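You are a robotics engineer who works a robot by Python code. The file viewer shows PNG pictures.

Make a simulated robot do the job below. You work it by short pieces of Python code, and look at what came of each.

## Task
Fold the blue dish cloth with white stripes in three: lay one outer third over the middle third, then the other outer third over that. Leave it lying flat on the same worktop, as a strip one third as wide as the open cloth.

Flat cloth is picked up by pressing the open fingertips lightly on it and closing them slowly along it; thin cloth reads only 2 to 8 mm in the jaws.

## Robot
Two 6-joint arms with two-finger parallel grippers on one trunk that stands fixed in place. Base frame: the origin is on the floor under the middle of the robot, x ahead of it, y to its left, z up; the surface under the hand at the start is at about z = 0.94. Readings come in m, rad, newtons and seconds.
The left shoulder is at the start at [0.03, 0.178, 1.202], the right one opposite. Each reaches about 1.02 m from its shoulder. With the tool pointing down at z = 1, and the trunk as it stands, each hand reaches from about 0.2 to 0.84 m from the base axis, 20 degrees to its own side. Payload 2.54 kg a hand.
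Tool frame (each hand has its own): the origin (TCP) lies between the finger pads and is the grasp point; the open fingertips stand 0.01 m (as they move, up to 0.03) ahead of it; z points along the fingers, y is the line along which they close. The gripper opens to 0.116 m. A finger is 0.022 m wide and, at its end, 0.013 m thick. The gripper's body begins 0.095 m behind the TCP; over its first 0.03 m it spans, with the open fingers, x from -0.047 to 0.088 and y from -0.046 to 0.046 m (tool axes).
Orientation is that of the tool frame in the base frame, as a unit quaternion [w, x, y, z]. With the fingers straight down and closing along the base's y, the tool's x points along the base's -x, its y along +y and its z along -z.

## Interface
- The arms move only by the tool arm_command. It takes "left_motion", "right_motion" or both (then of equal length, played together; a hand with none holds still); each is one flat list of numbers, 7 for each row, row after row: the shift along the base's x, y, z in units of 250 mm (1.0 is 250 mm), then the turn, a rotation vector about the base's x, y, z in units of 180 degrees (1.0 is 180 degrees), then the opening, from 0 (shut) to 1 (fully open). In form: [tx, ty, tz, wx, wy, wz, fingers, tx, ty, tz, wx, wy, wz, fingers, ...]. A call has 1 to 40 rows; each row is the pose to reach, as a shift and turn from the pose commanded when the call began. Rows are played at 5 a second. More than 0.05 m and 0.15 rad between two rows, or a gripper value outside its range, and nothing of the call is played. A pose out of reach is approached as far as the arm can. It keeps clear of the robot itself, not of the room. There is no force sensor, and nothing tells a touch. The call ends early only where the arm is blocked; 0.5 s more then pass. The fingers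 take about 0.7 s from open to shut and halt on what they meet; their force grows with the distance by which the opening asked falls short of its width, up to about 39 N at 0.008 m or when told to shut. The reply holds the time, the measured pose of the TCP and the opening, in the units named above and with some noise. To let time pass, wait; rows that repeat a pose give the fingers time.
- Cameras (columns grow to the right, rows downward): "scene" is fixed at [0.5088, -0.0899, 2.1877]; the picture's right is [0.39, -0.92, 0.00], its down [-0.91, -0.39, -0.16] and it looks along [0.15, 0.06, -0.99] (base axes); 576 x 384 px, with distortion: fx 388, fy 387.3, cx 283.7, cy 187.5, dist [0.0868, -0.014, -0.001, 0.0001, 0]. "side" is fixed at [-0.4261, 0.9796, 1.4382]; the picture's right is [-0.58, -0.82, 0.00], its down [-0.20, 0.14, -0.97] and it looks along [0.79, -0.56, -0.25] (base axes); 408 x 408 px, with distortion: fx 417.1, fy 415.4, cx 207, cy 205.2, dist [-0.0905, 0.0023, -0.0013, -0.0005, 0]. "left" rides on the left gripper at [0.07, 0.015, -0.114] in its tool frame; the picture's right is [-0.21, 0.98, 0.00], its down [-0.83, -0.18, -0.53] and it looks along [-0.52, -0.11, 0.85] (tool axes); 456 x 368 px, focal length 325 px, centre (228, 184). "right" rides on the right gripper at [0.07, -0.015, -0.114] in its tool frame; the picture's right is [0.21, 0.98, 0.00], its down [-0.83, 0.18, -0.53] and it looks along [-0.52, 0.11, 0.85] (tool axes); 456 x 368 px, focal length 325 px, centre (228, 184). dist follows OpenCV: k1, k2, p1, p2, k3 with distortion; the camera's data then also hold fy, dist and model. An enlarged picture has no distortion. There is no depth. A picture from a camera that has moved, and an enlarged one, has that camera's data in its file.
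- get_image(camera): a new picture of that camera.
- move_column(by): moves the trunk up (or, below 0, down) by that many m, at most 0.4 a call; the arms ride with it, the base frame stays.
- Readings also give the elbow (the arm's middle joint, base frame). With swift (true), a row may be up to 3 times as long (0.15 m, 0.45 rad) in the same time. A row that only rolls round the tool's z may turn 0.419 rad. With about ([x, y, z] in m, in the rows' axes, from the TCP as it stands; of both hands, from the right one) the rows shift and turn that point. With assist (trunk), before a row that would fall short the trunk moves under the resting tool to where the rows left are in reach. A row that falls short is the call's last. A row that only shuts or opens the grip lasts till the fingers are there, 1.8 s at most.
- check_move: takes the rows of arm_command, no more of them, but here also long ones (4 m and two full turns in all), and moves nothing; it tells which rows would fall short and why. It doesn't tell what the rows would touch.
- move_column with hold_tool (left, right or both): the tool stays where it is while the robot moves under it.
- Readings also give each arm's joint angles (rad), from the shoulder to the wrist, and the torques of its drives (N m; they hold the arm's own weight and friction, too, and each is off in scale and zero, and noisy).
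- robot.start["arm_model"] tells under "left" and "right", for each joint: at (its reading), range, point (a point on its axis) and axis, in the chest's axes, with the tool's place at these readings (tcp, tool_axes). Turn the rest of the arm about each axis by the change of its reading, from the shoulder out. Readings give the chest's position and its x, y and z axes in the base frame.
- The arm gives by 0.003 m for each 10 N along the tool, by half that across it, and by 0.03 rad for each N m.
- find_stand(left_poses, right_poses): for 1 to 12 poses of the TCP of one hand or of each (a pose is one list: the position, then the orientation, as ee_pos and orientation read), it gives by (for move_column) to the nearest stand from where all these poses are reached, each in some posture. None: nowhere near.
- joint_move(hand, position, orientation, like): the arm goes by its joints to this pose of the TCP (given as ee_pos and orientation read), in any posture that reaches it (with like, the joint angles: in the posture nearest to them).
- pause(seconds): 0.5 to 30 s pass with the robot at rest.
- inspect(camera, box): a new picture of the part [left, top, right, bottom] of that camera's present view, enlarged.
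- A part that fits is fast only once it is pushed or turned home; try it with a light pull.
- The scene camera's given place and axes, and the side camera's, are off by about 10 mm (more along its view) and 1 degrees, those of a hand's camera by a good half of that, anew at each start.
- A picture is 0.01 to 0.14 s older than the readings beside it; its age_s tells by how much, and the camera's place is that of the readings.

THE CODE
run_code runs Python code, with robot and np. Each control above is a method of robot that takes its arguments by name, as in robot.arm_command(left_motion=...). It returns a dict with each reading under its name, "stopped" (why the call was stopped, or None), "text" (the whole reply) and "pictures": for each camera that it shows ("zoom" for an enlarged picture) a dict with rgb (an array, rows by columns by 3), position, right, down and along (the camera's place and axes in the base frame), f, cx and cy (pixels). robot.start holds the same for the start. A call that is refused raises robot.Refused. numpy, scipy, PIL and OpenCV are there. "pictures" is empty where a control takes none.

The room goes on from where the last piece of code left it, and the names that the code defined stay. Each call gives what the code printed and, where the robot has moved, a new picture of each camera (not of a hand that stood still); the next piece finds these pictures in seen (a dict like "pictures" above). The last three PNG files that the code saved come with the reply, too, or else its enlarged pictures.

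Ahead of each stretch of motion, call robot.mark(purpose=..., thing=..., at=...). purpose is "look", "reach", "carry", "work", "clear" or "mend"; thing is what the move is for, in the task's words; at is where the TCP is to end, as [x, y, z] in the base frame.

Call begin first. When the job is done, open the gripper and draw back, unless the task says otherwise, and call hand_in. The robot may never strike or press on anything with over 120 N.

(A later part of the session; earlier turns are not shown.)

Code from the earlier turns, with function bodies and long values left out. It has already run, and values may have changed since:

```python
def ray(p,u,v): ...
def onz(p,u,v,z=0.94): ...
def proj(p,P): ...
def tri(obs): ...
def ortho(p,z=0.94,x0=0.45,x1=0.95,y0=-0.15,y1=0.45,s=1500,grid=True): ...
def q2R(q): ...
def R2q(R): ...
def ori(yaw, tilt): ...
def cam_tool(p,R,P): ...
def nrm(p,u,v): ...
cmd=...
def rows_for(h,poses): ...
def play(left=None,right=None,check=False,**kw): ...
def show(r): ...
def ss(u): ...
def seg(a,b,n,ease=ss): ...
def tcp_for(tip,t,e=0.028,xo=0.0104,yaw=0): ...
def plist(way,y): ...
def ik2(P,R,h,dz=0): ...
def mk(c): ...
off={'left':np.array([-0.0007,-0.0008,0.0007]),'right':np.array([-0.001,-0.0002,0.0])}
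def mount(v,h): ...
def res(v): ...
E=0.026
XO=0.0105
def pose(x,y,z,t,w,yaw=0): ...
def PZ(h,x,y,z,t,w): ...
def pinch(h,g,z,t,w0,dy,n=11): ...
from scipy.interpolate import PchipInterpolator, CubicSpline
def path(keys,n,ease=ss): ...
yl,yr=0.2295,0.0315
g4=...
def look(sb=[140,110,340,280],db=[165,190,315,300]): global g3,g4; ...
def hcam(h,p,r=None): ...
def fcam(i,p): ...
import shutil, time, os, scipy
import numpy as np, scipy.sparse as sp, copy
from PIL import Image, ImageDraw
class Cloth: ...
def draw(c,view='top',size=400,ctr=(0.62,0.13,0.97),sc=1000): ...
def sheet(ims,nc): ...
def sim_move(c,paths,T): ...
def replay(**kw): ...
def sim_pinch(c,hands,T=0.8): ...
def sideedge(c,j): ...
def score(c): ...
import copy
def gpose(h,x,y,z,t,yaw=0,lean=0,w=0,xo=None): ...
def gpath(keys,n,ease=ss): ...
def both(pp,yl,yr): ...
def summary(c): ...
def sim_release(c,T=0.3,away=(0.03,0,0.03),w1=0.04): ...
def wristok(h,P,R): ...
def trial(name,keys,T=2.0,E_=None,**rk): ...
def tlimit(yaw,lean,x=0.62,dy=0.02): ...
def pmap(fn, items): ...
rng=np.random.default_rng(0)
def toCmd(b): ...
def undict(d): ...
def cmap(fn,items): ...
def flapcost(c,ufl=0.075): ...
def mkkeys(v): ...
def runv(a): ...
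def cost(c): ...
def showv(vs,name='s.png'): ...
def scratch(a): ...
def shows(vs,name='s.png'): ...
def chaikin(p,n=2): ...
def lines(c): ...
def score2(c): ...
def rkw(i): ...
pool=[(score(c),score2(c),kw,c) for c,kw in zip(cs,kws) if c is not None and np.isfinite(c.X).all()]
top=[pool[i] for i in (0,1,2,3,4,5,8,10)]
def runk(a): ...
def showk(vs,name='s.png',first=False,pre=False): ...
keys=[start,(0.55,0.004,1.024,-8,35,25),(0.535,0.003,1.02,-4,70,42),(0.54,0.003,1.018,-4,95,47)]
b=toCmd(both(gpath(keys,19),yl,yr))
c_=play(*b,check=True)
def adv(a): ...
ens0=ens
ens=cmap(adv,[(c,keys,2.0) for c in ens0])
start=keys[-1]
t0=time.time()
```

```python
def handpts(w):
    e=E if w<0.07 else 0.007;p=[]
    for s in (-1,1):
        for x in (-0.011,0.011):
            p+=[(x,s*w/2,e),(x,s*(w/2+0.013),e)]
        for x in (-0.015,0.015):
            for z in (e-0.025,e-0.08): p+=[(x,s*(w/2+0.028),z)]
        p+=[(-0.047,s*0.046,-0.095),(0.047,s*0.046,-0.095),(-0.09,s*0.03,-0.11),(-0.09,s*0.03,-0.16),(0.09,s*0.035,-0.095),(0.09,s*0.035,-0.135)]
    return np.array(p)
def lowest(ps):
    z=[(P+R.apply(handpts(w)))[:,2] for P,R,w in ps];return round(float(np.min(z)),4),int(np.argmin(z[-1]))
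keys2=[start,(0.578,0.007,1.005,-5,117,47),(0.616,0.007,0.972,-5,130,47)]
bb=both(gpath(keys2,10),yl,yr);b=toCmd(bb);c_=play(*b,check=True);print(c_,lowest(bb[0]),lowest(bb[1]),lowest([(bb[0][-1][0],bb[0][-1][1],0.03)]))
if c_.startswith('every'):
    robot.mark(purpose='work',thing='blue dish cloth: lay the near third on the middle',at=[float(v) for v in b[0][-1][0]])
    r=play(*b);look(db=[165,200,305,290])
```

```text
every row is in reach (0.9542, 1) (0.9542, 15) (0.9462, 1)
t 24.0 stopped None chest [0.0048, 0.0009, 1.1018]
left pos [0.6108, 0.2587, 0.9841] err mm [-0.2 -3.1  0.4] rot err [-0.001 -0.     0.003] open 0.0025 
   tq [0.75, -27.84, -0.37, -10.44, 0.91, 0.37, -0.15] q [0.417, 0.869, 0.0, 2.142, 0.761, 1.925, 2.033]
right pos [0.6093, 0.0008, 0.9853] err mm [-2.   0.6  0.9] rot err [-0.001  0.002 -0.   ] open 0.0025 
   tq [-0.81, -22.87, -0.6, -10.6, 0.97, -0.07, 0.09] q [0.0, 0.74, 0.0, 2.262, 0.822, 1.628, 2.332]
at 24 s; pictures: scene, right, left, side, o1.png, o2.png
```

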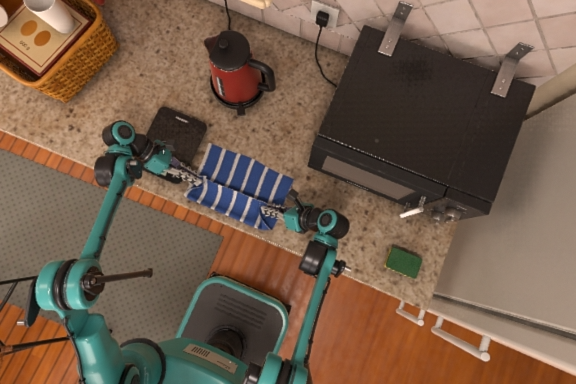

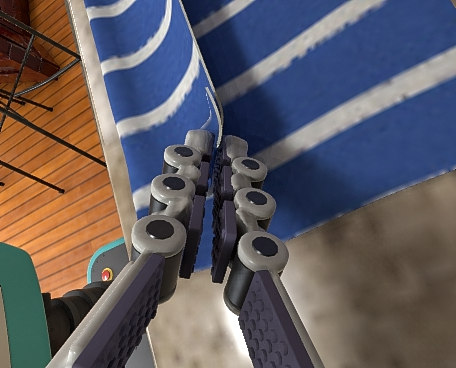

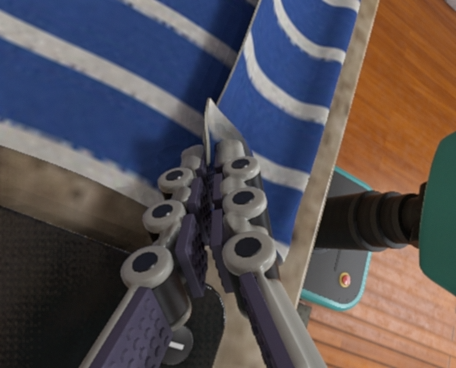

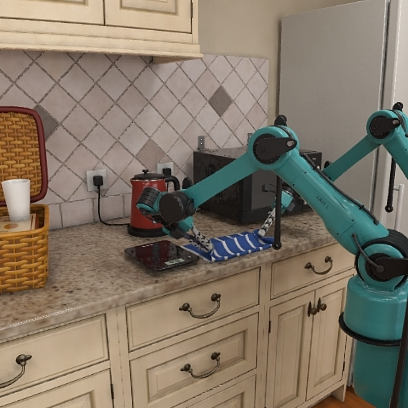

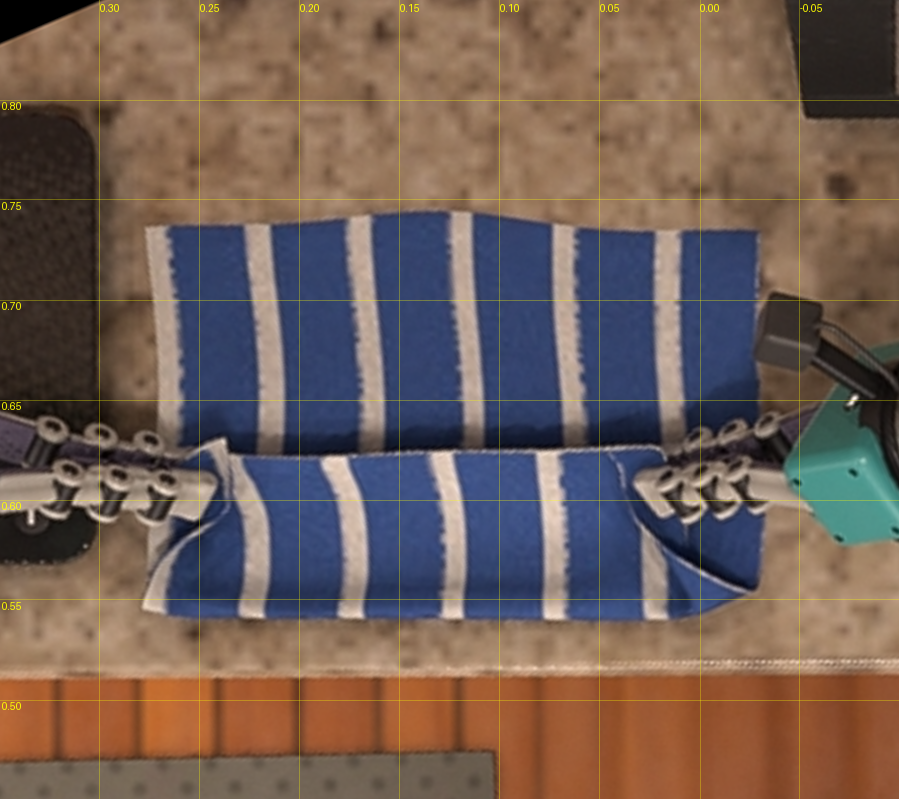

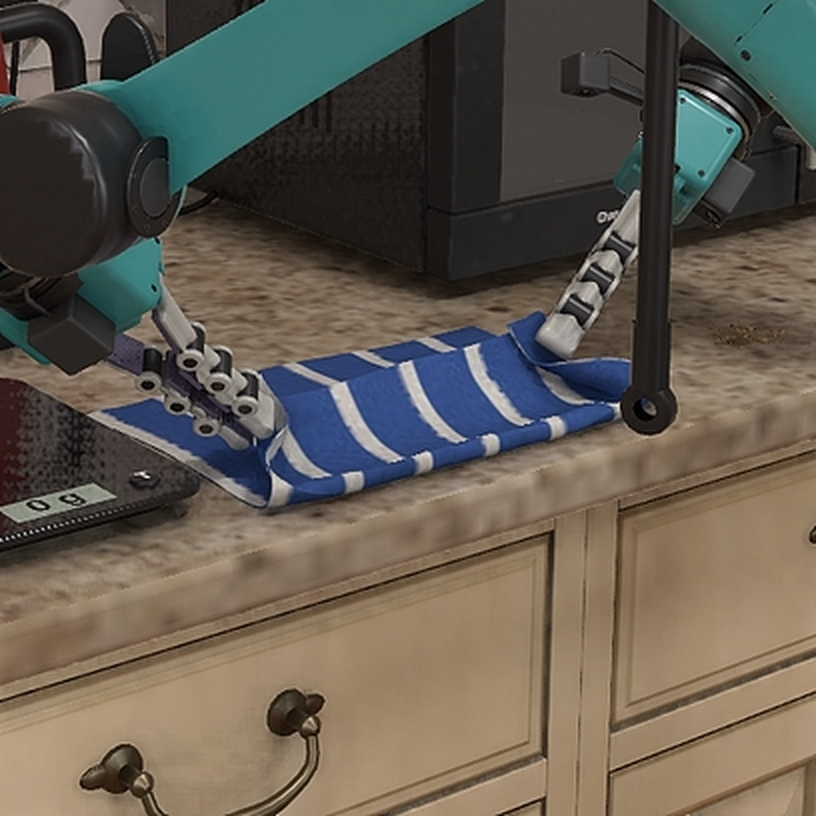

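```python
def shifted(h,d,w,R=None): return (cmd[h][0]+np.array(d),cmd[h][1] if R is None else R,w)
robot.mark(purpose='clear',thing='blue dish cloth: let go of the near corners',at=[float(v) for v in cmd['left'][0]+[0.004,0.003,0.005]])
L=[shifted('left',[0.002,0.001,0.002],0.016),shifted('left',[0.004,0.003,0.005],0.032),shifted('left',[0.004,0.003,0.005],0.032)]
Rg=[shifted('right',[0.002,-0.001,0.002],0.016),shifted('right',[0.004,-0.003,0.005],0.032),shifted('right',[0.004,-0.003,0.005],0.032)]
r=play(L,Rg);look(db=[165,200,305,290])
```

```text
t 24.8 stopped None chest [0.0048, 0.0009, 1.1018]
left pos [0.6142, 0.2635, 0.9896] err mm [-0.8 -1.3  0.9] rot err [-0.002  0.002  0.002] open 0.0325 
   tq [0.41, -27.93, 0.07, -10.56, 1.28, 0.47, -0.2] q [0.419, 0.876, 0.0, 2.117, 0.761, 1.927, 2.033]
right pos [0.6146, -0.0026, 0.9904] err mm [-0.7  0.2  1. ] rot err [-0.003  0.003 -0.003] open 0.0314 
   tq [-0.55, -23.26, -0.21, -10.15, 1.31, -0.02, -0.02] q [0.007, 0.742, 0.0, 2.241, 0.82, 1.634, 2.328]
at 25 s; pictures: scene, right, left, side, o1.png, o2.png
```

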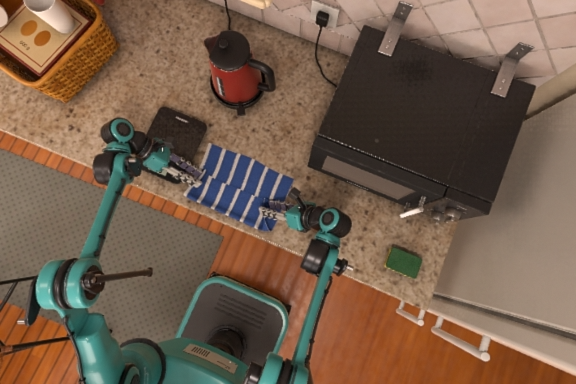

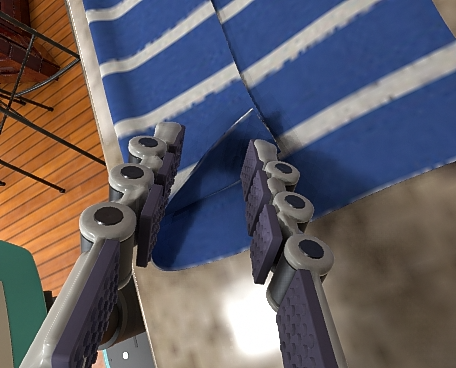

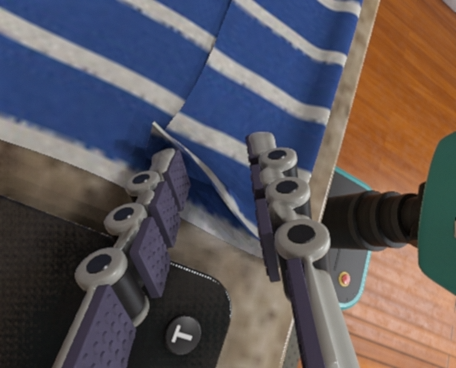

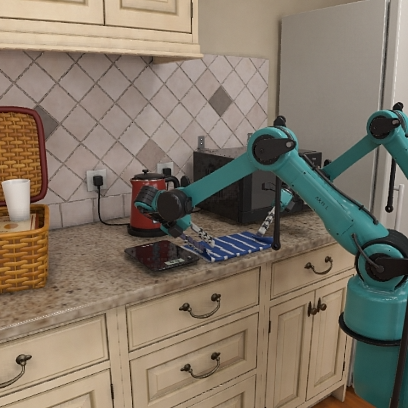

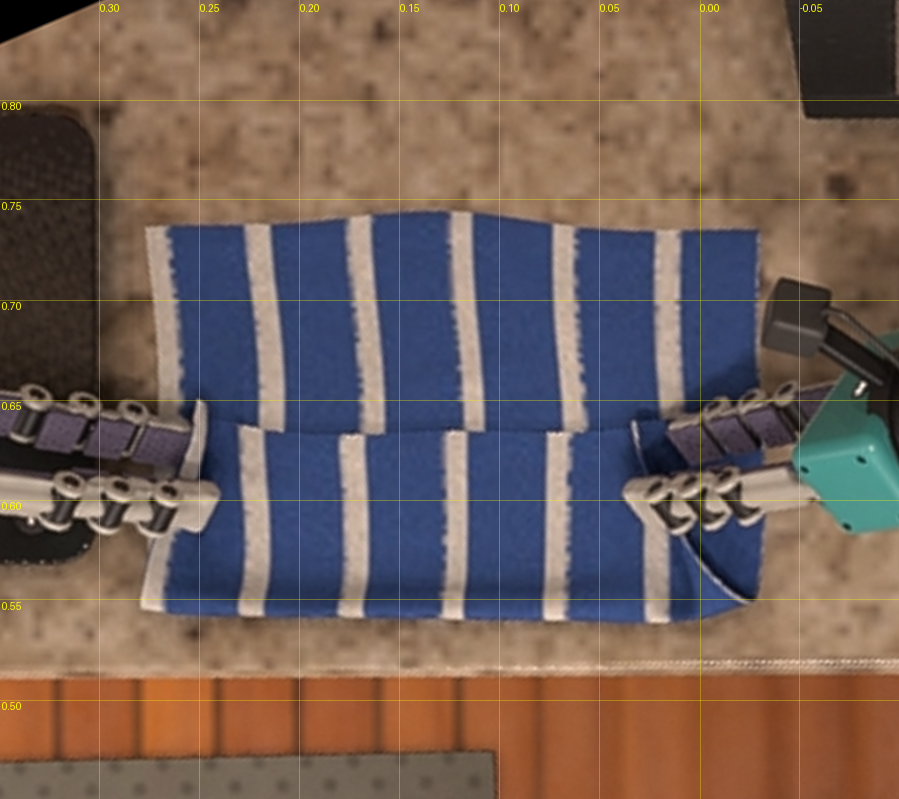

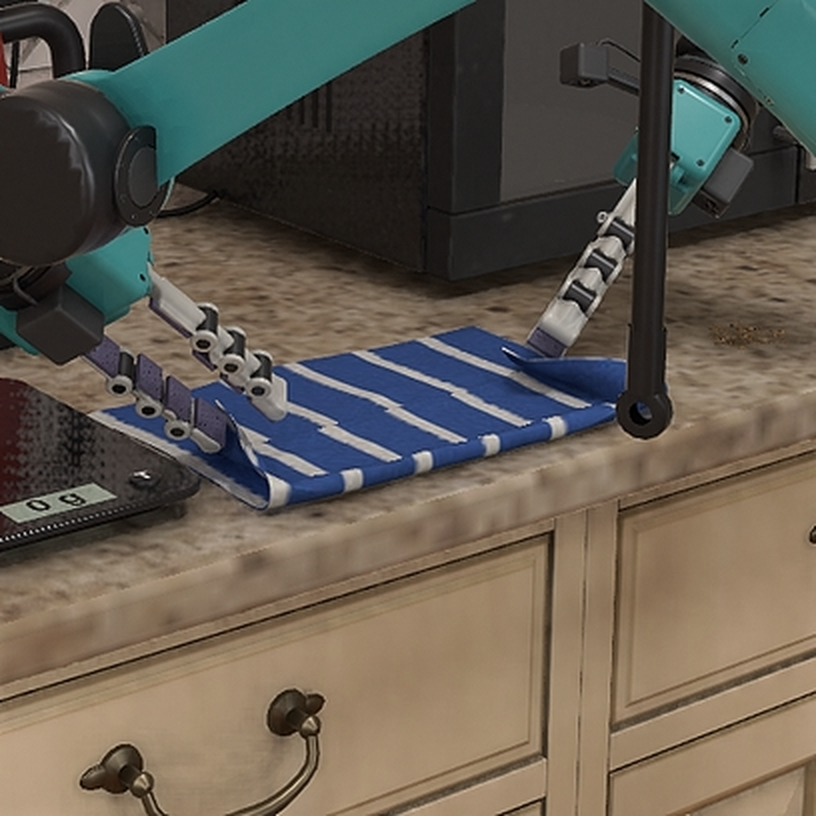

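```python
k1=robot.inspect(camera='right',box=[130,90,330,280])['pictures']['zoom']
k2=robot.inspect(camera='side',box=[240,220,295,265])['pictures']['zoom']
k3=robot.inspect(camera='scene',box=[245,190,305,240])['pictures']['zoom']
rc=hcam('right',seen['right']);sd_=fcam(1,g4)
print('R corner',tri([(rc,253,108),(sd_,251,175)]))
print('R side edge mid',tri([(rc,190,170),(sd_,285,181)]))
P,R,w=cmd['right'];print((P+off['right']+R.apply([(x,s*(w/2+d),E) for s in (-1,1) for x in (0.0105,-0.0105) for d in (0,0.013)])).round(4))
```

```text
R corner (array([0.63722156, 0.03204316, 0.96235347]), [0.00024155855772820605, 0.0002415585577283014])
R side edge mid (array([0.59300448, 0.01681082, 0.96363727]), [0.0007572348297027044, 0.0007572348297026589])
[[ 0.6084  0.0285  0.9856]
 [ 0.5991  0.0342  0.9925]
 [ 0.594   0.0175  0.975 ]
 [ 0.5846  0.0232  0.982 ]
 [ 0.6316  0.0145  0.9684]
 [ 0.6409  0.0088  0.9615]
 [ 0.6171  0.0035  0.9579]
 [ 0.6265 -0.0022  0.9509]]
at 25 s; pictures: 151_zoom.png, 152_zoom.png, 153_zoom.png
```

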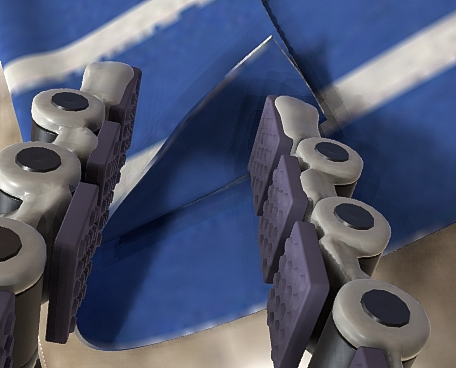

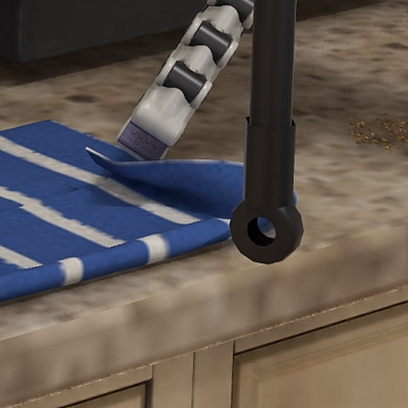

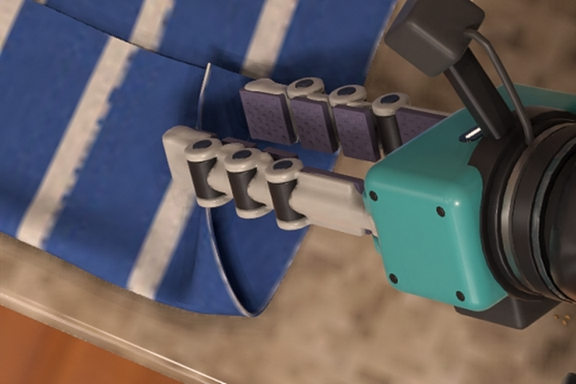

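```python
def back(h,d,dx=0.0):
    P,R,w=cmd[h];return (P-R.apply([0,0,d])+[dx,0,0],R,w)
tL=back('left',0.05,0.012);tR=back('right',0.055,0.012)
robot.mark(purpose='clear',thing='blue dish cloth: draw back from the near third',at=[float(v) for v in tL[0]])
L=seg(cmd['left'],tL,5);Rg=seg(cmd['right'],tR,5);c_=play(L,Rg,check=True);print(c_)
if c_.startswith('every'):
    r=play(L,Rg);look(db=[165,200,305,290])
```

```text
every row is in reach
t 26.4 stopped None chest [0.0049, 0.0009, 1.1018]
left pos [0.6295, 0.3015, 1.024] err mm [-0.5  0.1  1.3] rot err [-0.002  0.002  0.002] open 0.0325 
   tq [0.96, -29.91, -0.03, -11.48, 1.25, 0.55, -0.2] q [0.459, 0.909, 0.0, 1.967, 0.749, 1.955, 2.002]
right pos [0.63, -0.0431, 1.029] err mm [-0.6 -0.1  2.2] rot err [-0.003  0.002 -0.001] open 0.0314 
   tq [-0.7, -23.31, -0.33, -11.23, 1.29, 0.07, -0.03] q [0.073, 0.719, 0.0, 2.115, 0.815, 1.682, 2.283]
at 27 s; pictures: scene, right, left, side, o1.png, o2.png
```

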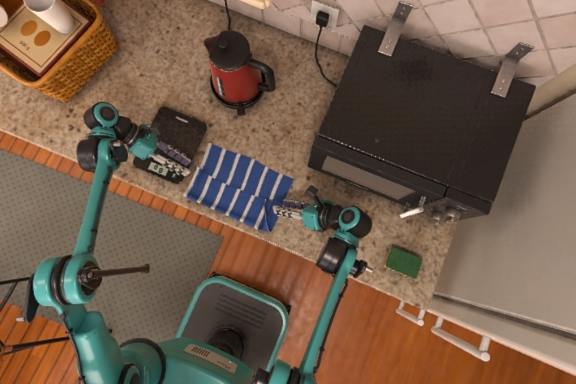

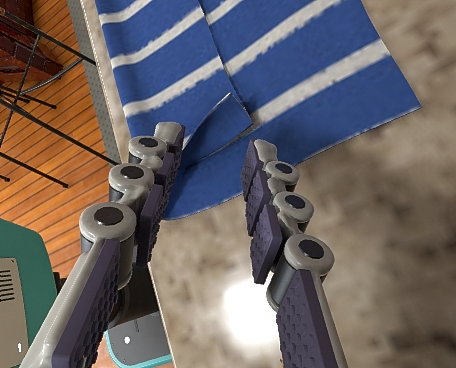

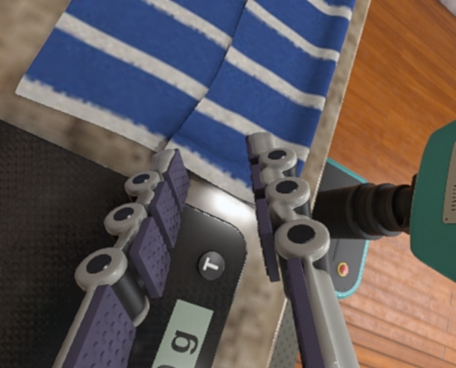

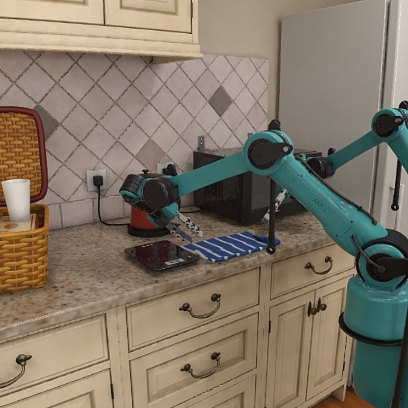

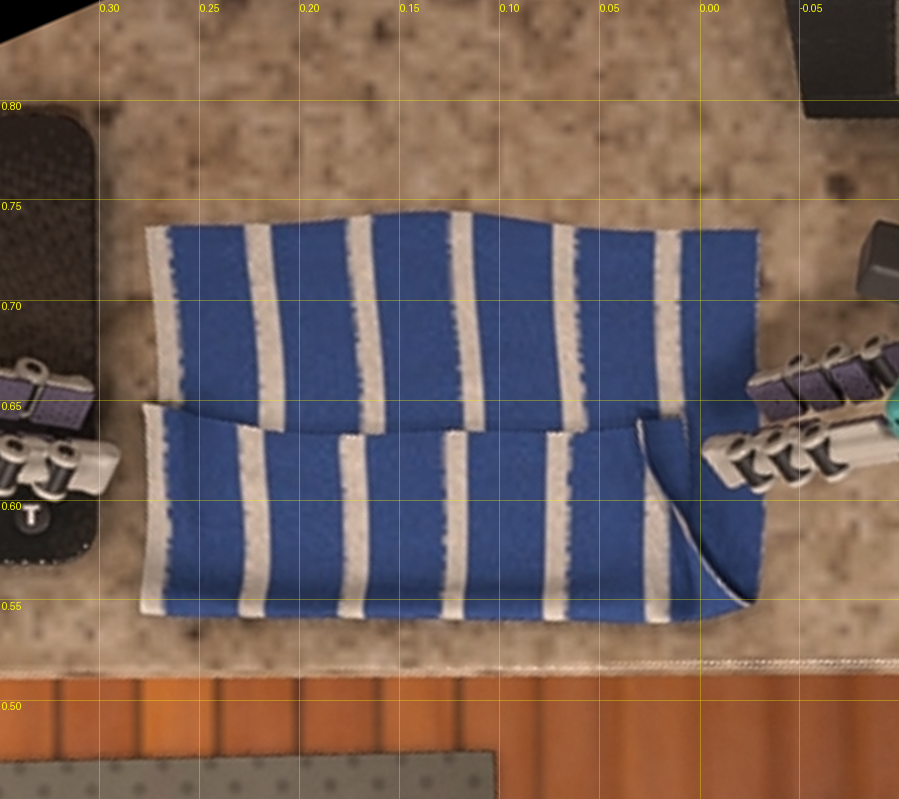

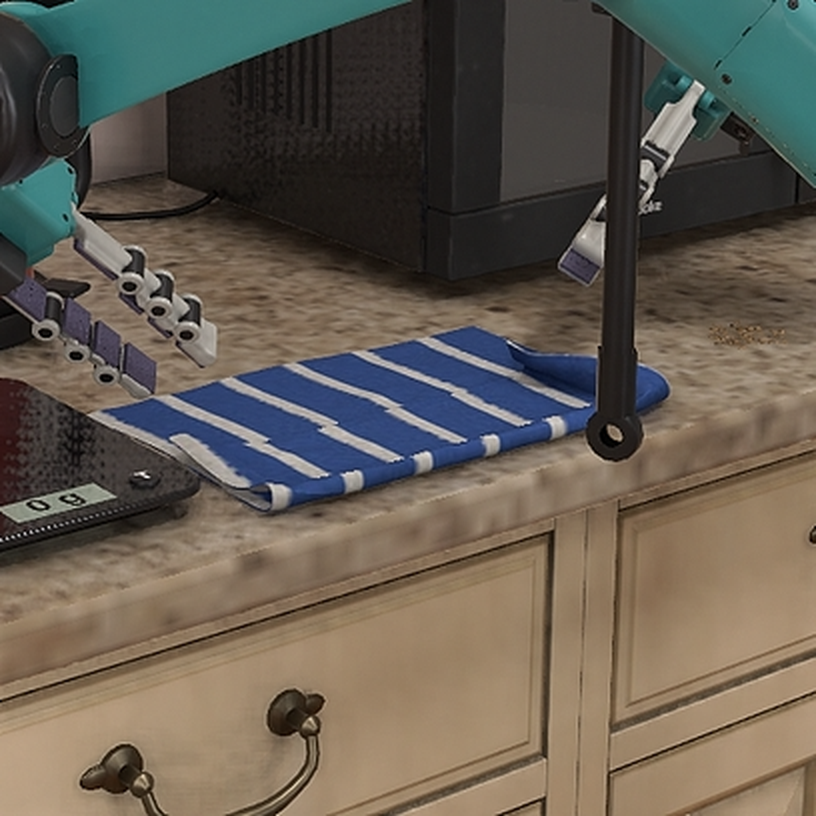

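```python
for t in (65,75,85,95):
    for z in (0.975,):
        way=[(0.565,z,t)]
        print(t,z,robot.find_stand(left_poses=plist(way,0.235))['text'],robot.find_stand(right_poses=plist(way,0.02))['text'],robot.find_stand(left_poses=plist(way+[(0.73,0.942,10),(0.64,1.02,t*0.6)],0.235),right_poses=plist(way+[(0.73,0.942,10),(0.64,1.02,t*0.6)],0.02))['text'],ik2(*pose(0.565,0.235,z,t,0)[:2],'left',-0.25))
k1=robot.inspect(camera='right',box=[130,60,330,240])['pictures']['zoom']
rc=hcam('right',seen['right']);sd_=fcam(1,g4)
print('R corner',tri([(rc,230,92),(sd_,254,171)]))
print('R edge mid',tri([(rc,195,130),(sd_,282,178)]))
```

```text
65 0.975 by: -0.1 by: 0.0 by: -0.1 (np.float64(-0.16), np.float64(2.24), np.float64(0.248))
75 0.975 by: -0.1 by: -0.1 by: -0.1 (np.float64(-0.08), np.float64(2.44), np.float64(0.209))
85 0.975 by: None by: -0.1 by: None (np.float64(0.09), np.float64(2.7), np.float64(0.181))
95 0.975 by: None by: None by: None (np.float64(0.35), np.float64(2.99), np.float64(0.17))
R corner (array([0.63669862, 0.02770724, 0.96686543]), [0.00023393324434916874, 0.00023393324434931937])
R edge mid (array([0.60253503, 0.01543365, 0.96499729]), [0.002567322483209801, 0.0025673224832098293])
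at 27 s; pictures: scene, side, 171_zoom.png
```

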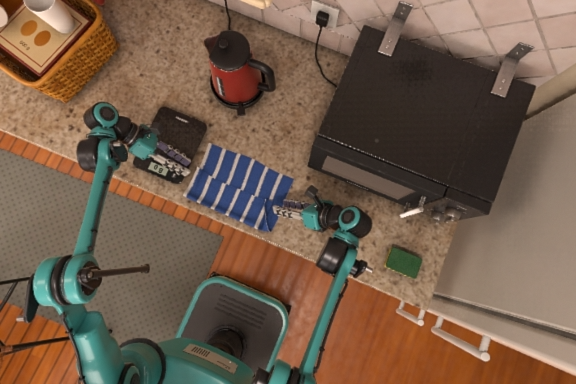

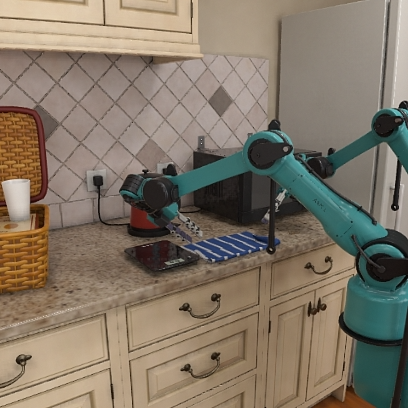

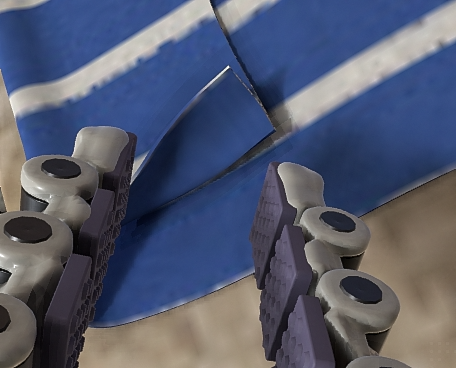

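```python
r=robot.pause(seconds=2.0)
k1=robot.inspect(camera='right',box=[130,60,330,240])['pictures']['zoom']
k2=robot.inspect(camera='side',box=[185,230,240,275])['pictures']['zoom']
```

```text
at 29 s; pictures: scene, side, 174_zoom.png, 175_zoom.png
```

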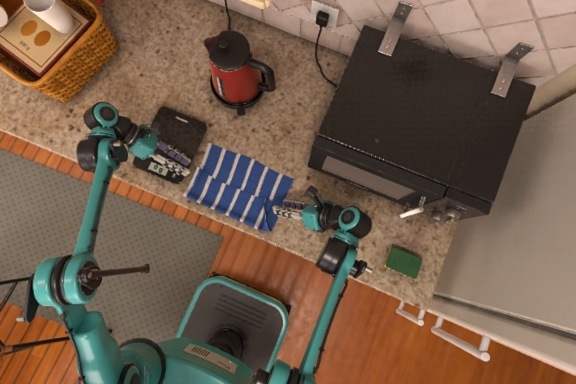

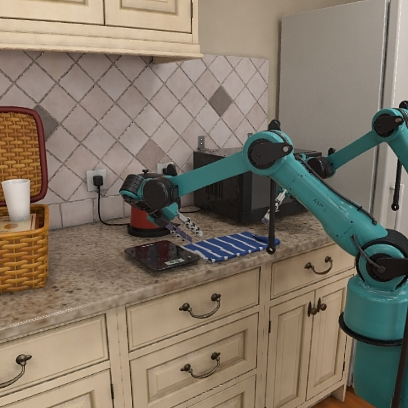

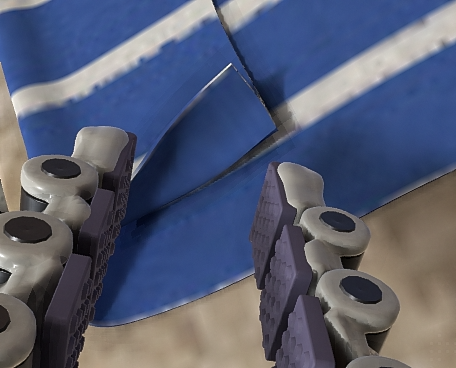

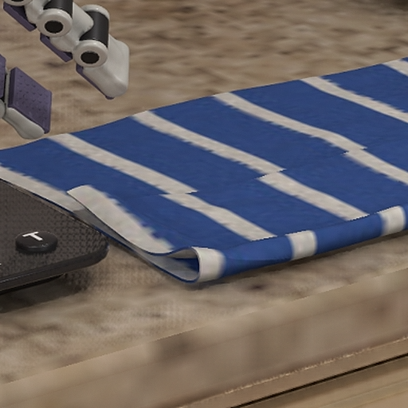

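```python
def cur_key(h,xo=None):
    P,R,w=cmd[h];return P+off[h]+R.apply([XO if xo is None else xo,0,E])
def hpath(h,keys,n,ease=ss):
    # keys: x,y,z,t,yaw,lean,w of the tip reference
    K=np.array(keys,float);d=np.r_[0,np.cumsum(np.linalg.norm(np.diff(K*[1,1,1,0.0012,0.0012,0.0012,0],axis=0),axis=1)+1e-4)];d/=d[-1]
    f=PchipInterpolator(d,K);out=[]
    for i in range(1,n+1):
        p=f(ease(i/n));P,R,w=gpose(h,p[0],p[1],p[2],p[3],p[4],p[5],p[6]);out.append((P-off[h],R,max(0.0,w)))
    return out
def steps(h,ps):
    q=[cmd[h]]+list(ps);return round(max(np.linalg.norm(b[0]-a[0]) for a,b in zip(q,q[1:])),3),round(max((b[1]*a[1].inv()).magnitude() for a,b in zip(q,q[1:])),3)
kr=cur_key('right');kl=cur_key('left');print(kr,kl)
R1=hpath('right',[(*kr,-5,130,47,0.032),(0.622,0.04,1.008,-2,108,16,0.02),(0.615,0.066,0.985,0,92,-7,0.02),(0.615,0.066,0.952,0,90,-10,0.02)],15)
R1=[(P,R,0.02) for P,R,w in R1]
R2=hpath('right',[(0.615,0.066,0.952,0,90,-10,0.02),(0.615,0.052,0.950,0,90,-10,0.02),(0.615,0.027,0.956,0,90,-10,0.02),(0.615,0.005,0.953,0,90,-10,0.02),(0.615,-0.012,0.949,0,90,-10,0.02),(0.615,-0.034,0.950,0,90,-10,0.02),(0.62,-0.046,0.98,0,90,-10,0.02)],13)
Rg=R1+R2
L=hpath('left',[(*kl,-5,130,47,0.032),(0.69,0.275,1.012,3,60,24,0.032)],len(Rg))
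print(steps('left',L),steps('right',Rg),lowest(Rg),lowest(L));c_=play(L,Rg,check=True);print(c_)
if c_.startswith('every'):
    robot.mark(purpose='mend',thing='blue dish cloth: brush the curled corner flat',at=[float(v) for v in Rg[-1][0]])
    r=play(L,Rg);look(db=[165,200,305,290])
```

```text
[ 0.6352692  -0.01872445  1.01436717] [0.634972   0.27606769 1.01097016]
(np.float64(0.004), 0.073) (np.float64(0.016), 0.189) (0.9492, 2) (0.984, 15)
every row is in reach
Traceback (most recent call last):
  File "code45", line 22, in <module>
    r=play(L,Rg);look(db=[165,200,305,290])
  File "code9", line 14, in play
    r=robot.arm_command(**a,**kw)
Refused: row 8 steps farther than a row can; nothing moved
at 29 s; pictures: scene, side
```

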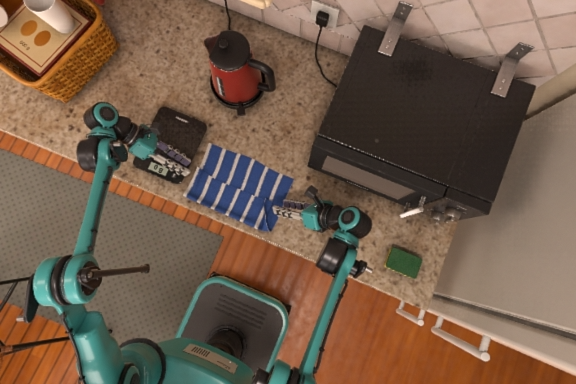

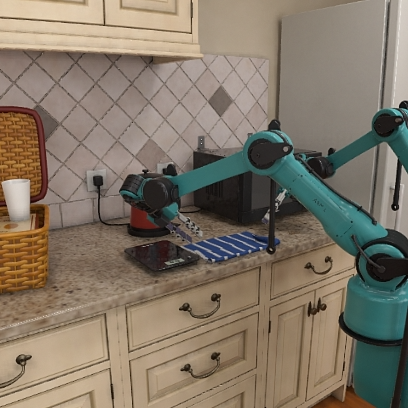

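```python
def trap(u,a=0.18):
    v=1/(1-a)
    return v*u*u/(2*a) if u<a else (1-v*(1-u)**2/(2*a) if u>1-a else v*(u-a/2))
R1=hpath('right',[(*kr,-5,130,47,0.032),(0.622,0.04,1.008,-2,108,16,0.02),(0.615,0.066,0.985,0,92,-7,0.02),(0.615,0.066,0.952,0,90,-10,0.02)],17,trap)
R1=[(P,R,0.02) for P,R,w in R1]
Rg=R1+R2
L=hpath('left',[(*kl,-5,130,47,0.032),(0.69,0.275,1.012,3,60,24,0.032)],len(Rg))
print(steps('left',L),steps('right',Rg),lowest(Rg),lowest(L));c_=play(L,Rg,check=True);print(c_)
if c_.startswith('every'):
    robot.mark(purpose='mend',thing='blue dish cloth: brush the curled corner flat',at=[float(v) for v in Rg[-1][0]])
    r=play(L,Rg);look(db=[165,200,305,290])
```

```text
(np.float64(0.003), 0.068) (np.float64(0.016), 0.139) (0.9492, 2) (0.984, 15)
every row is in reach
t 35.1 stopped None chest [0.0048, 0.0011, 1.1018]
left pos [0.6948, 0.2921, 1.0332] err mm [-0.1 -2.6  1.6] rot err [0.002 0.004 0.001] open 0.0325 
   tq [0.07, -29.57, -0.33, -12.89, 0.59, 0.07, -0.22] q [0.318, 0.846, 0.0, 1.805, 0.412, 1.651, 0.735]
right pos [0.6197, -0.0512, 1.0082] err mm [-1.3  0.4  0.8] rot err [0.    0.004 0.001] open 0.0197 
   tq [-0.88, -23.41, -0.27, -11.87, -0.44, -0.15, -0.03] q [-0.278, 0.642, 0.0, 1.99, -0.168, 1.62, 1.843]
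at 35 s; pictures: scene, right, left, side, o1.png, o2.png
```

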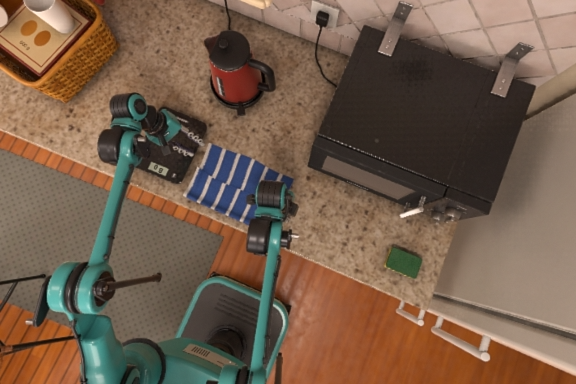

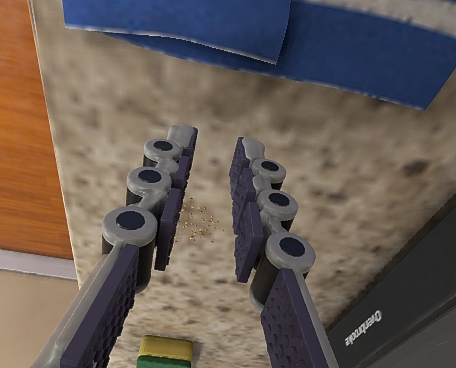

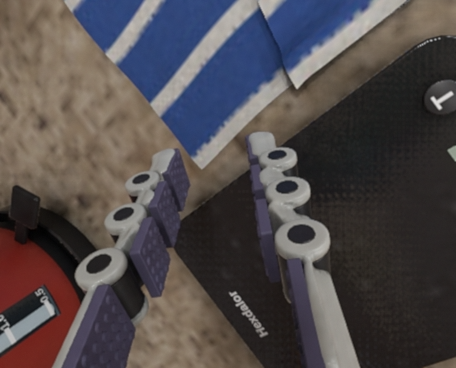

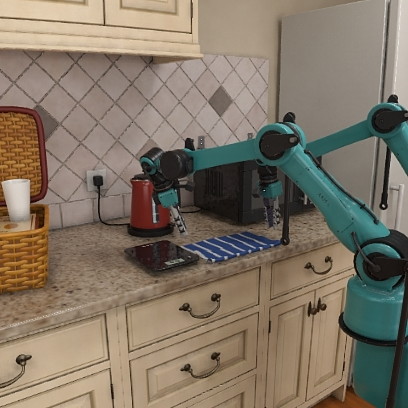

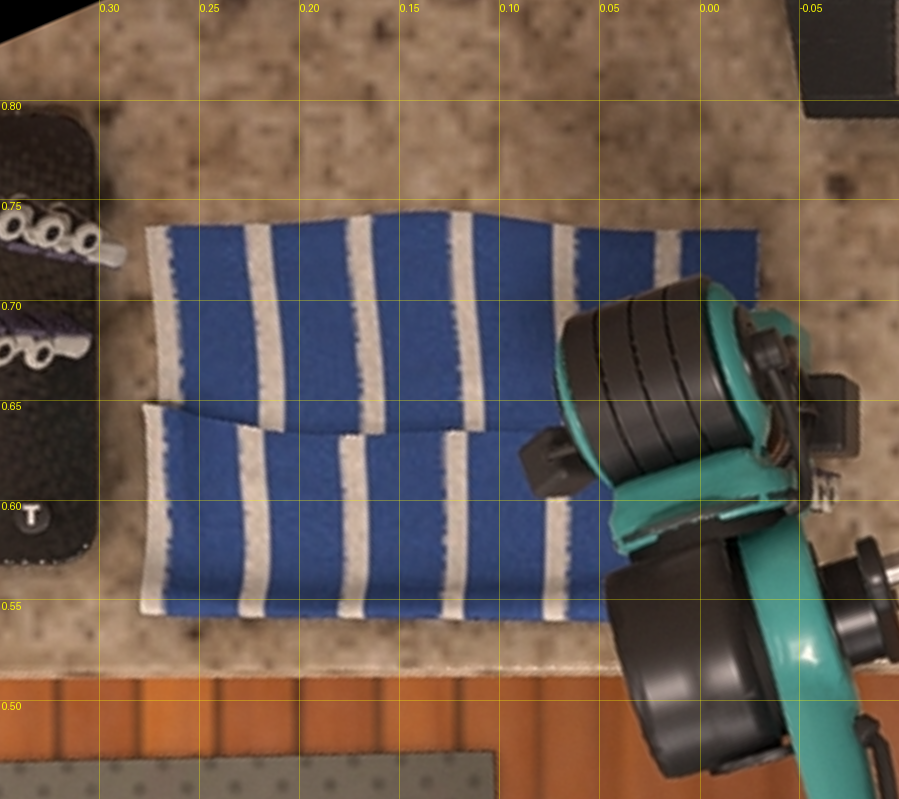

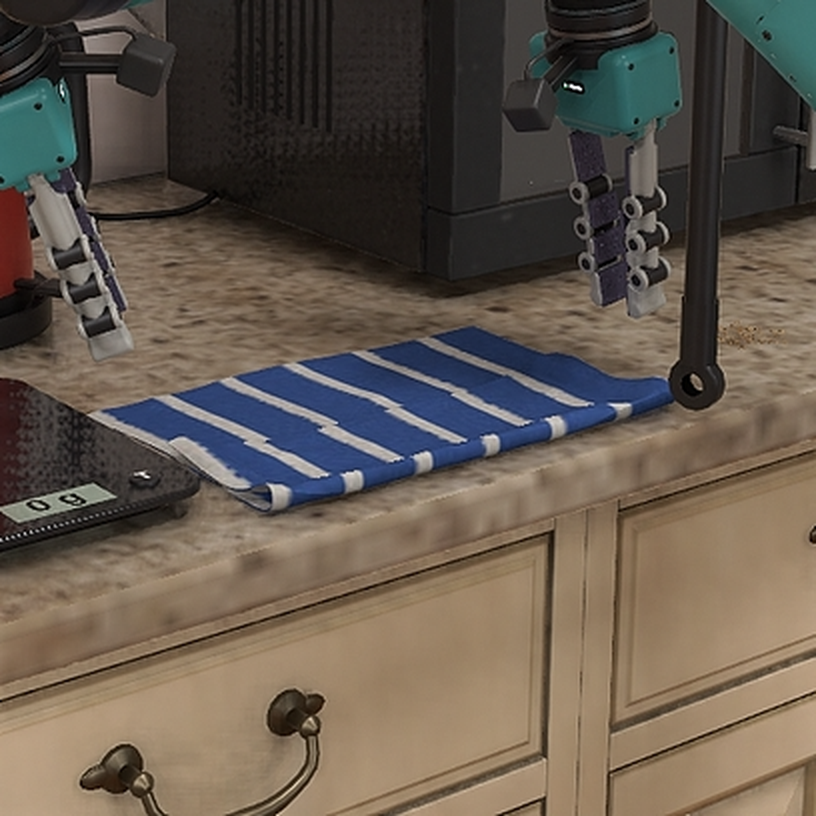

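```python
KA=[(0.585,0.005,1.025,-12,0,0),(0.55,0.004,1.024,-8,35,25),(0.535,0.003,1.02,-4,70,42),(0.54,0.003,1.018,-4,95,47)]
KB=[KA[-1],(0.578,0.007,1.005,-5,117,47),(0.616,0.007,0.972,-5,130,47)]
def full(kw):
    c=replay(**kw)[0];c.s1=score(c);c.s2=score2(c)
    sim_move(c,both(gpath(KA,24),yl,yr),1.6);sim_move(c,both(gpath(KB,12),yl,yr),1.0);sim_release(c,away=(0.012,0.04,0.04),w1=0.03);return c
def rkw(i):
    ang=int(i%4!=0)
    return dict(N=int(rng.choice([17,19,21])),ell=float(np.round(rng.uniform(0.008,0.016) if ang else rng.uniform(0.016,0.026),4)),k=float(np.round(10**rng.uniform(5.0,5.8),-3)),kd=float(rng.choice([1,1,0.2,0.05])),mu=float(np.round(rng.uniform(0.25,0.6),2)),diag=int(rng.integers(3)),seed=int(i),x0=float(np.round(0.545+rng.uniform(0,0.004),4)),ang=ang)
kws=[rkw(i//2) for i in range(32)]
t0=time.time();cs=cmap(full,kws);print(time.time()-t0)
pool2=[]
for c,kw in zip(cs,kws):
    if c is None or not np.isfinite(c.X).all(): continue
    G=c.X.reshape(c.N,c.N,3);pool2.append((c.s1+c.s2+cost(c)/3,kw,c))
pool2.sort(key=lambda a:a[0])
for s,kw,c in pool2[:12]: print(round(c.s1,1),round(c.s2,1),round(cost(c)),summary(c),kw)
sheet([draw(a[2],'top',size=260,sc=750,ctr=(0.64,0.13,0.97)) for a in pool2[:12]],6).save('s.png')
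```

```text
197.961040019989
7.6 3.3 19 fold 0.556 edge 0.661 far 0.750 bad  0 zmax 15 {'N': 21, 'ell': 0.0198, 'k': 183000.0, 'kd': 1.0, 'mu': 0.48, 'diag': 1, 'seed': 12, 'x0': 0.5457, 'ang': 0}
7.1 4.1 19 fold 0.556 edge 0.661 far 0.752 bad  0 zmax 0 {'N': 21, 'ell': 0.0212, 'k': 582000.0, 'kd': 0.05, 'mu': 0.5, 'diag': 1, 'seed': 4, 'x0': 0.5488, 'ang': 0}
7.8 5.4 14 fold 0.541 edge 0.636 far 0.744 bad  0 zmax 22 {'N': 17, 'ell': 0.0259, 'k': 544000.0, 'kd': 1.0, 'mu': 0.54, 'diag': 0, 'seed': 8, 'x0': 0.5454, 'ang': 0}
9.0 4.6 16 fold 0.548 edge 0.639 far 0.748 bad  0 zmax 16 {'N': 19, 'ell': 0.0141, 'k': 242000.0, 'kd': 1.0, 'mu': 0.35, 'diag': 1, 'seed': 15, 'x0': 0.5468, 'ang': 1}
8.6 6.1 17 fold 0.549 edge 0.638 far 0.750 bad  0 zmax 17 {'N': 19, 'ell': 0.014, 'k': 223000.0, 'kd': 1.0, 'mu': 0.4, 'diag': 2, 'seed': 2, 'x0': 0.5483, 'ang': 1}
7.7 6.8 22 fold 0.540 edge 0.630 far 0.751 bad  0 zmax 0 {'N': 21, 'ell': 0.024, 'k': 125000.0, 'kd': 1.0, 'mu': 0.47, 'diag': 0, 'seed': 4, 'x0': 0.5461, 'ang': 0}
9.9 6.3 17 fold 0.548 edge 0.637 far 0.749 bad  0 zmax 17 {'N': 19, 'ell': 0.015, 'k': 224000.0, 'kd': 1.0, 'mu': 0.45, 'diag': 2, 'seed': 13, 'x0': 0.5467, 'ang': 1}
9.4 5.7 21 fold 0.540 edge 0.629 far 0.743 bad  0 zmax 16 {'N': 21, 'ell': 0.0202, 'k': 589000.0, 'kd': 1.0, 'mu': 0.41, 'diag': 2, 'seed': 0, 'x0': 0.5451, 'ang': 0}
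9.8 5.3 24 fold 0.547 edge 0.638 far 0.747 bad  0 zmax 18 {'N': 17, 'ell': 0.0158, 'k': 196000.0, 'kd': 1.0, 'mu': 0.28, 'diag': 1, 'seed': 11, 'x0': 0.5479, 'ang': 1}
10.4 6.4 21 fold 0.548 edge 0.634 far 0.750 bad  0 zmax 17 {'N': 19, 'ell': 0.0159, 'k': 103000.0, 'kd': 1.0, 'mu': 0.38, 'diag': 2, 'seed': 13, 'x0': 0.5466, 'ang': 1}
12.0 6.7 19 fold 0.542 edge 0.631 far 0.746 bad  0 zmax 16 {'N': 21, 'ell': 0.0193, 'k': 387000.0, 'kd': 1.0, 'mu': 0.55, 'diag': 2, 'seed': 8, 'x0': 0.5456, 'ang': 0}
9.6 5.9 31 fold 0.546 edge 0.640 far 0.744 bad  0 zmax 18 {'N': 17, 'ell': 0.0146, 'k': 328000.0, 'kd': 1.0, 'mu': 0.32, 'diag': 1, 'seed': 14, 'x0': 0.5455, 'ang': 1}
at 35 s; pictures: s.png
```

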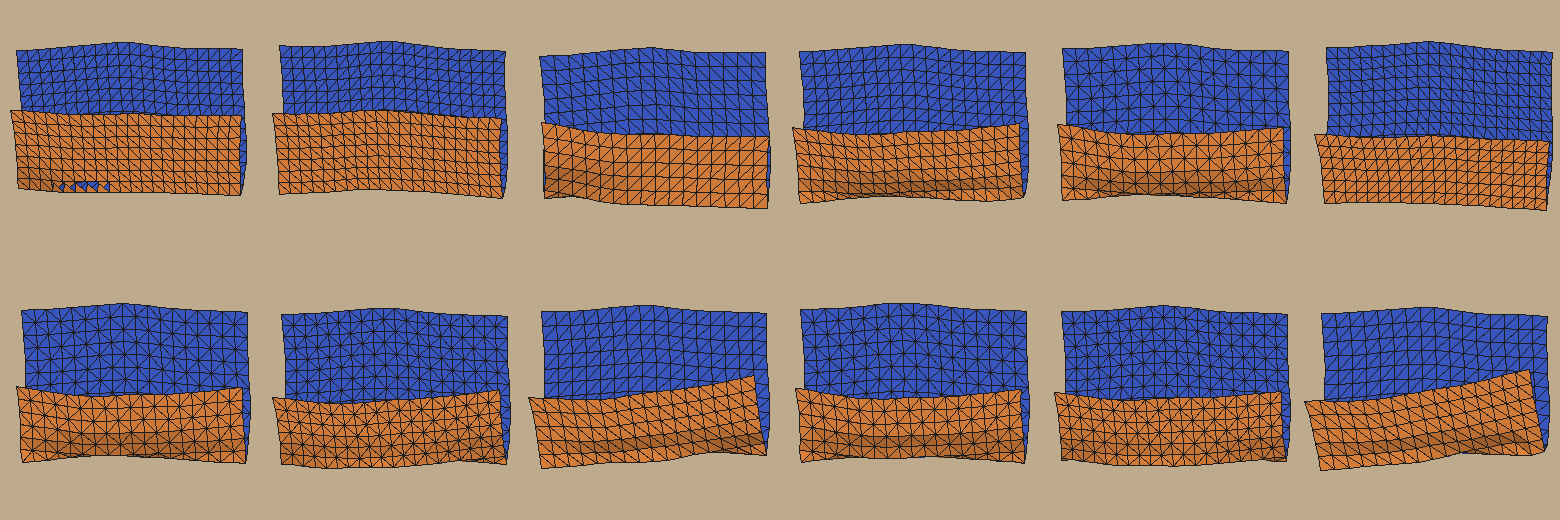

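```python
FK=[pool2[i][1] for i in (0,2,3,4,7,8)]+[dict(N=19,ell=0.011,k=2.5e5,mu=0.4,diag=0,ang=1),dict(N=17,ell=0.0115,k=2e5,mu=0.4,diag=1,ang=1)]
def farsim(a):
    (d,s,w0,t0,dy,keys),i=a
    kw=dict(FK[i]);kw['x0']=0.545-0.114;c=Cloth(**kw);c.front=0.0;G=c.X.reshape(c.N,c.N,3);hands=[];ends=[]
    for h,cor,sg in (('left',G[-1,-1],1),('right',G[-1,0],-1)):
        y=cor[1]-sg*s;x=np.interp(y,G[-1,:,1],G[-1,:,0])-d;mv=-sg*(w0/2-0.004)
        hands.append((gpose(h,x,y,0.942,t0,0,0,w0),gpose(h,x,y+mv,0.942,t0,0,0,0)));ends.append((h,x,y+mv,sg))
    sim_pinch(c,hands);paths=[]
    for h,x,y,sg in ends:
        K=[(x,0,0.942,t0,0,0)]+[(k[0],dy,k[1],k[2],0,0) for k in keys]
        paths.append([gpose(h,p[0],y+sg*p[1],p[2],p[3],0,0,0) for p in gpath(K,20)])
    sim_move(c,paths,1.8);c.pre=c.X.copy();sim_release(c,away=(-0.05,0,0.02),w1=0.05);return c
def farcost(c):
    G=c.X.reshape(c.N,c.N,3);n=np.cross(c.X[c.T[:,1]]-c.X[c.T[:,0]],c.X[c.T[:,2]]-c.X[c.T[:,0]]);n=n[:,2]/np.linalg.norm(n,axis=1)
    u=0.305-c.U[c.T].mean(1)[:,0];bad=np.sum(((1+n)/2)[u<0.07])*c.h**2/2/(0.305*0.1)
    return round(bad*100),round(G[:,:,0].max(0).mean()*1000),round(G[-1,:,0].mean()*1000),round((G[0,:,0].mean()-0.436)*1000)
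def showf(vs,name='s.png'):
    A=[]
    for v in vs:
        cs=cmap(farsim,[(v,i) for i in range(len(FK))]);print([farcost(c) if c is not None else None for c in cs])
        for c in cs:
            if c is None: A.append(Image.new('RGB',(200,200)));continue
            d=copy.copy(c);d.X=c.pre;A.append(draw(d,'y',size=200,sc=1100,ctr=(0.6,0.13,0.98)))
        for c in cs:
            if c is None: A.append(Image.new('RGB',(200,200)));continue
            d=copy.copy(c);d.U=0.305-c.U;A.append(draw(d,'top',size=200,sc=580,ctr=(0.56,0.13,0.97)))
    sheet(A,len(FK)).save(name)
t0=time.time()
showf([(0.010,0.026,0.038,8,0.005,[(0.712,0.98,22),(0.665,1.015,48),(0.61,1.005,68),(0.575,0.972,75)]),
       (0.010,0.026,0.038,8,0.005,[(0.712,0.975,25),(0.665,1.0,55),(0.61,0.99,72),(0.565,0.965,75)]),
       (0.016,0.026,0.038,8,0.005,[(0.71,0.98,22),(0.665,1.01,48),(0.61,1.0,68),(0.575,0.968,75)]),
       (0.010,0.026,0.038,8,0.005,[(0.712,0.98,18),(0.665,1.01,35),(0.61,0.995,48),(0.565,0.96,52)])]);print(time.time()-t0)
```

```text
[(30, 632, 587, 0), (0, 626, 520, 0), (42, 622, 598, 0), (1, 644, 563, 0), (30, 627, 583, 1), (0, 625, 522, 0), (3, 636, 540, 0), (34, 625, 585, 0)]
[(0, 627, 522, -4), (0, 625, 520, 0), (0, 622, 517, 0), (1, 641, 559, 0), (0, 625, 521, 0), (0, 625, 520, 0), (21, 623, 566, 0), (33, 624, 581, 0)]
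[(30, 632, 586, 0), (0, 626, 521, 0), (0, 633, 536, 1), (7, 633, 544, 0), (30, 626, 582, 1), (0, 627, 524, 1), (9, 636, 548, 0), (41, 625, 599, 0)]
[(0, 632, 527, 0), (0, 626, 520, 0), (33, 621, 578, 0), (1, 642, 560, 0), (0, 619, 512, 0), (0, 625, 520, 0), (4, 637, 545, 0), (38, 624, 589, 0)]
100.61001563072205
at 35 s; pictures: s.png
```

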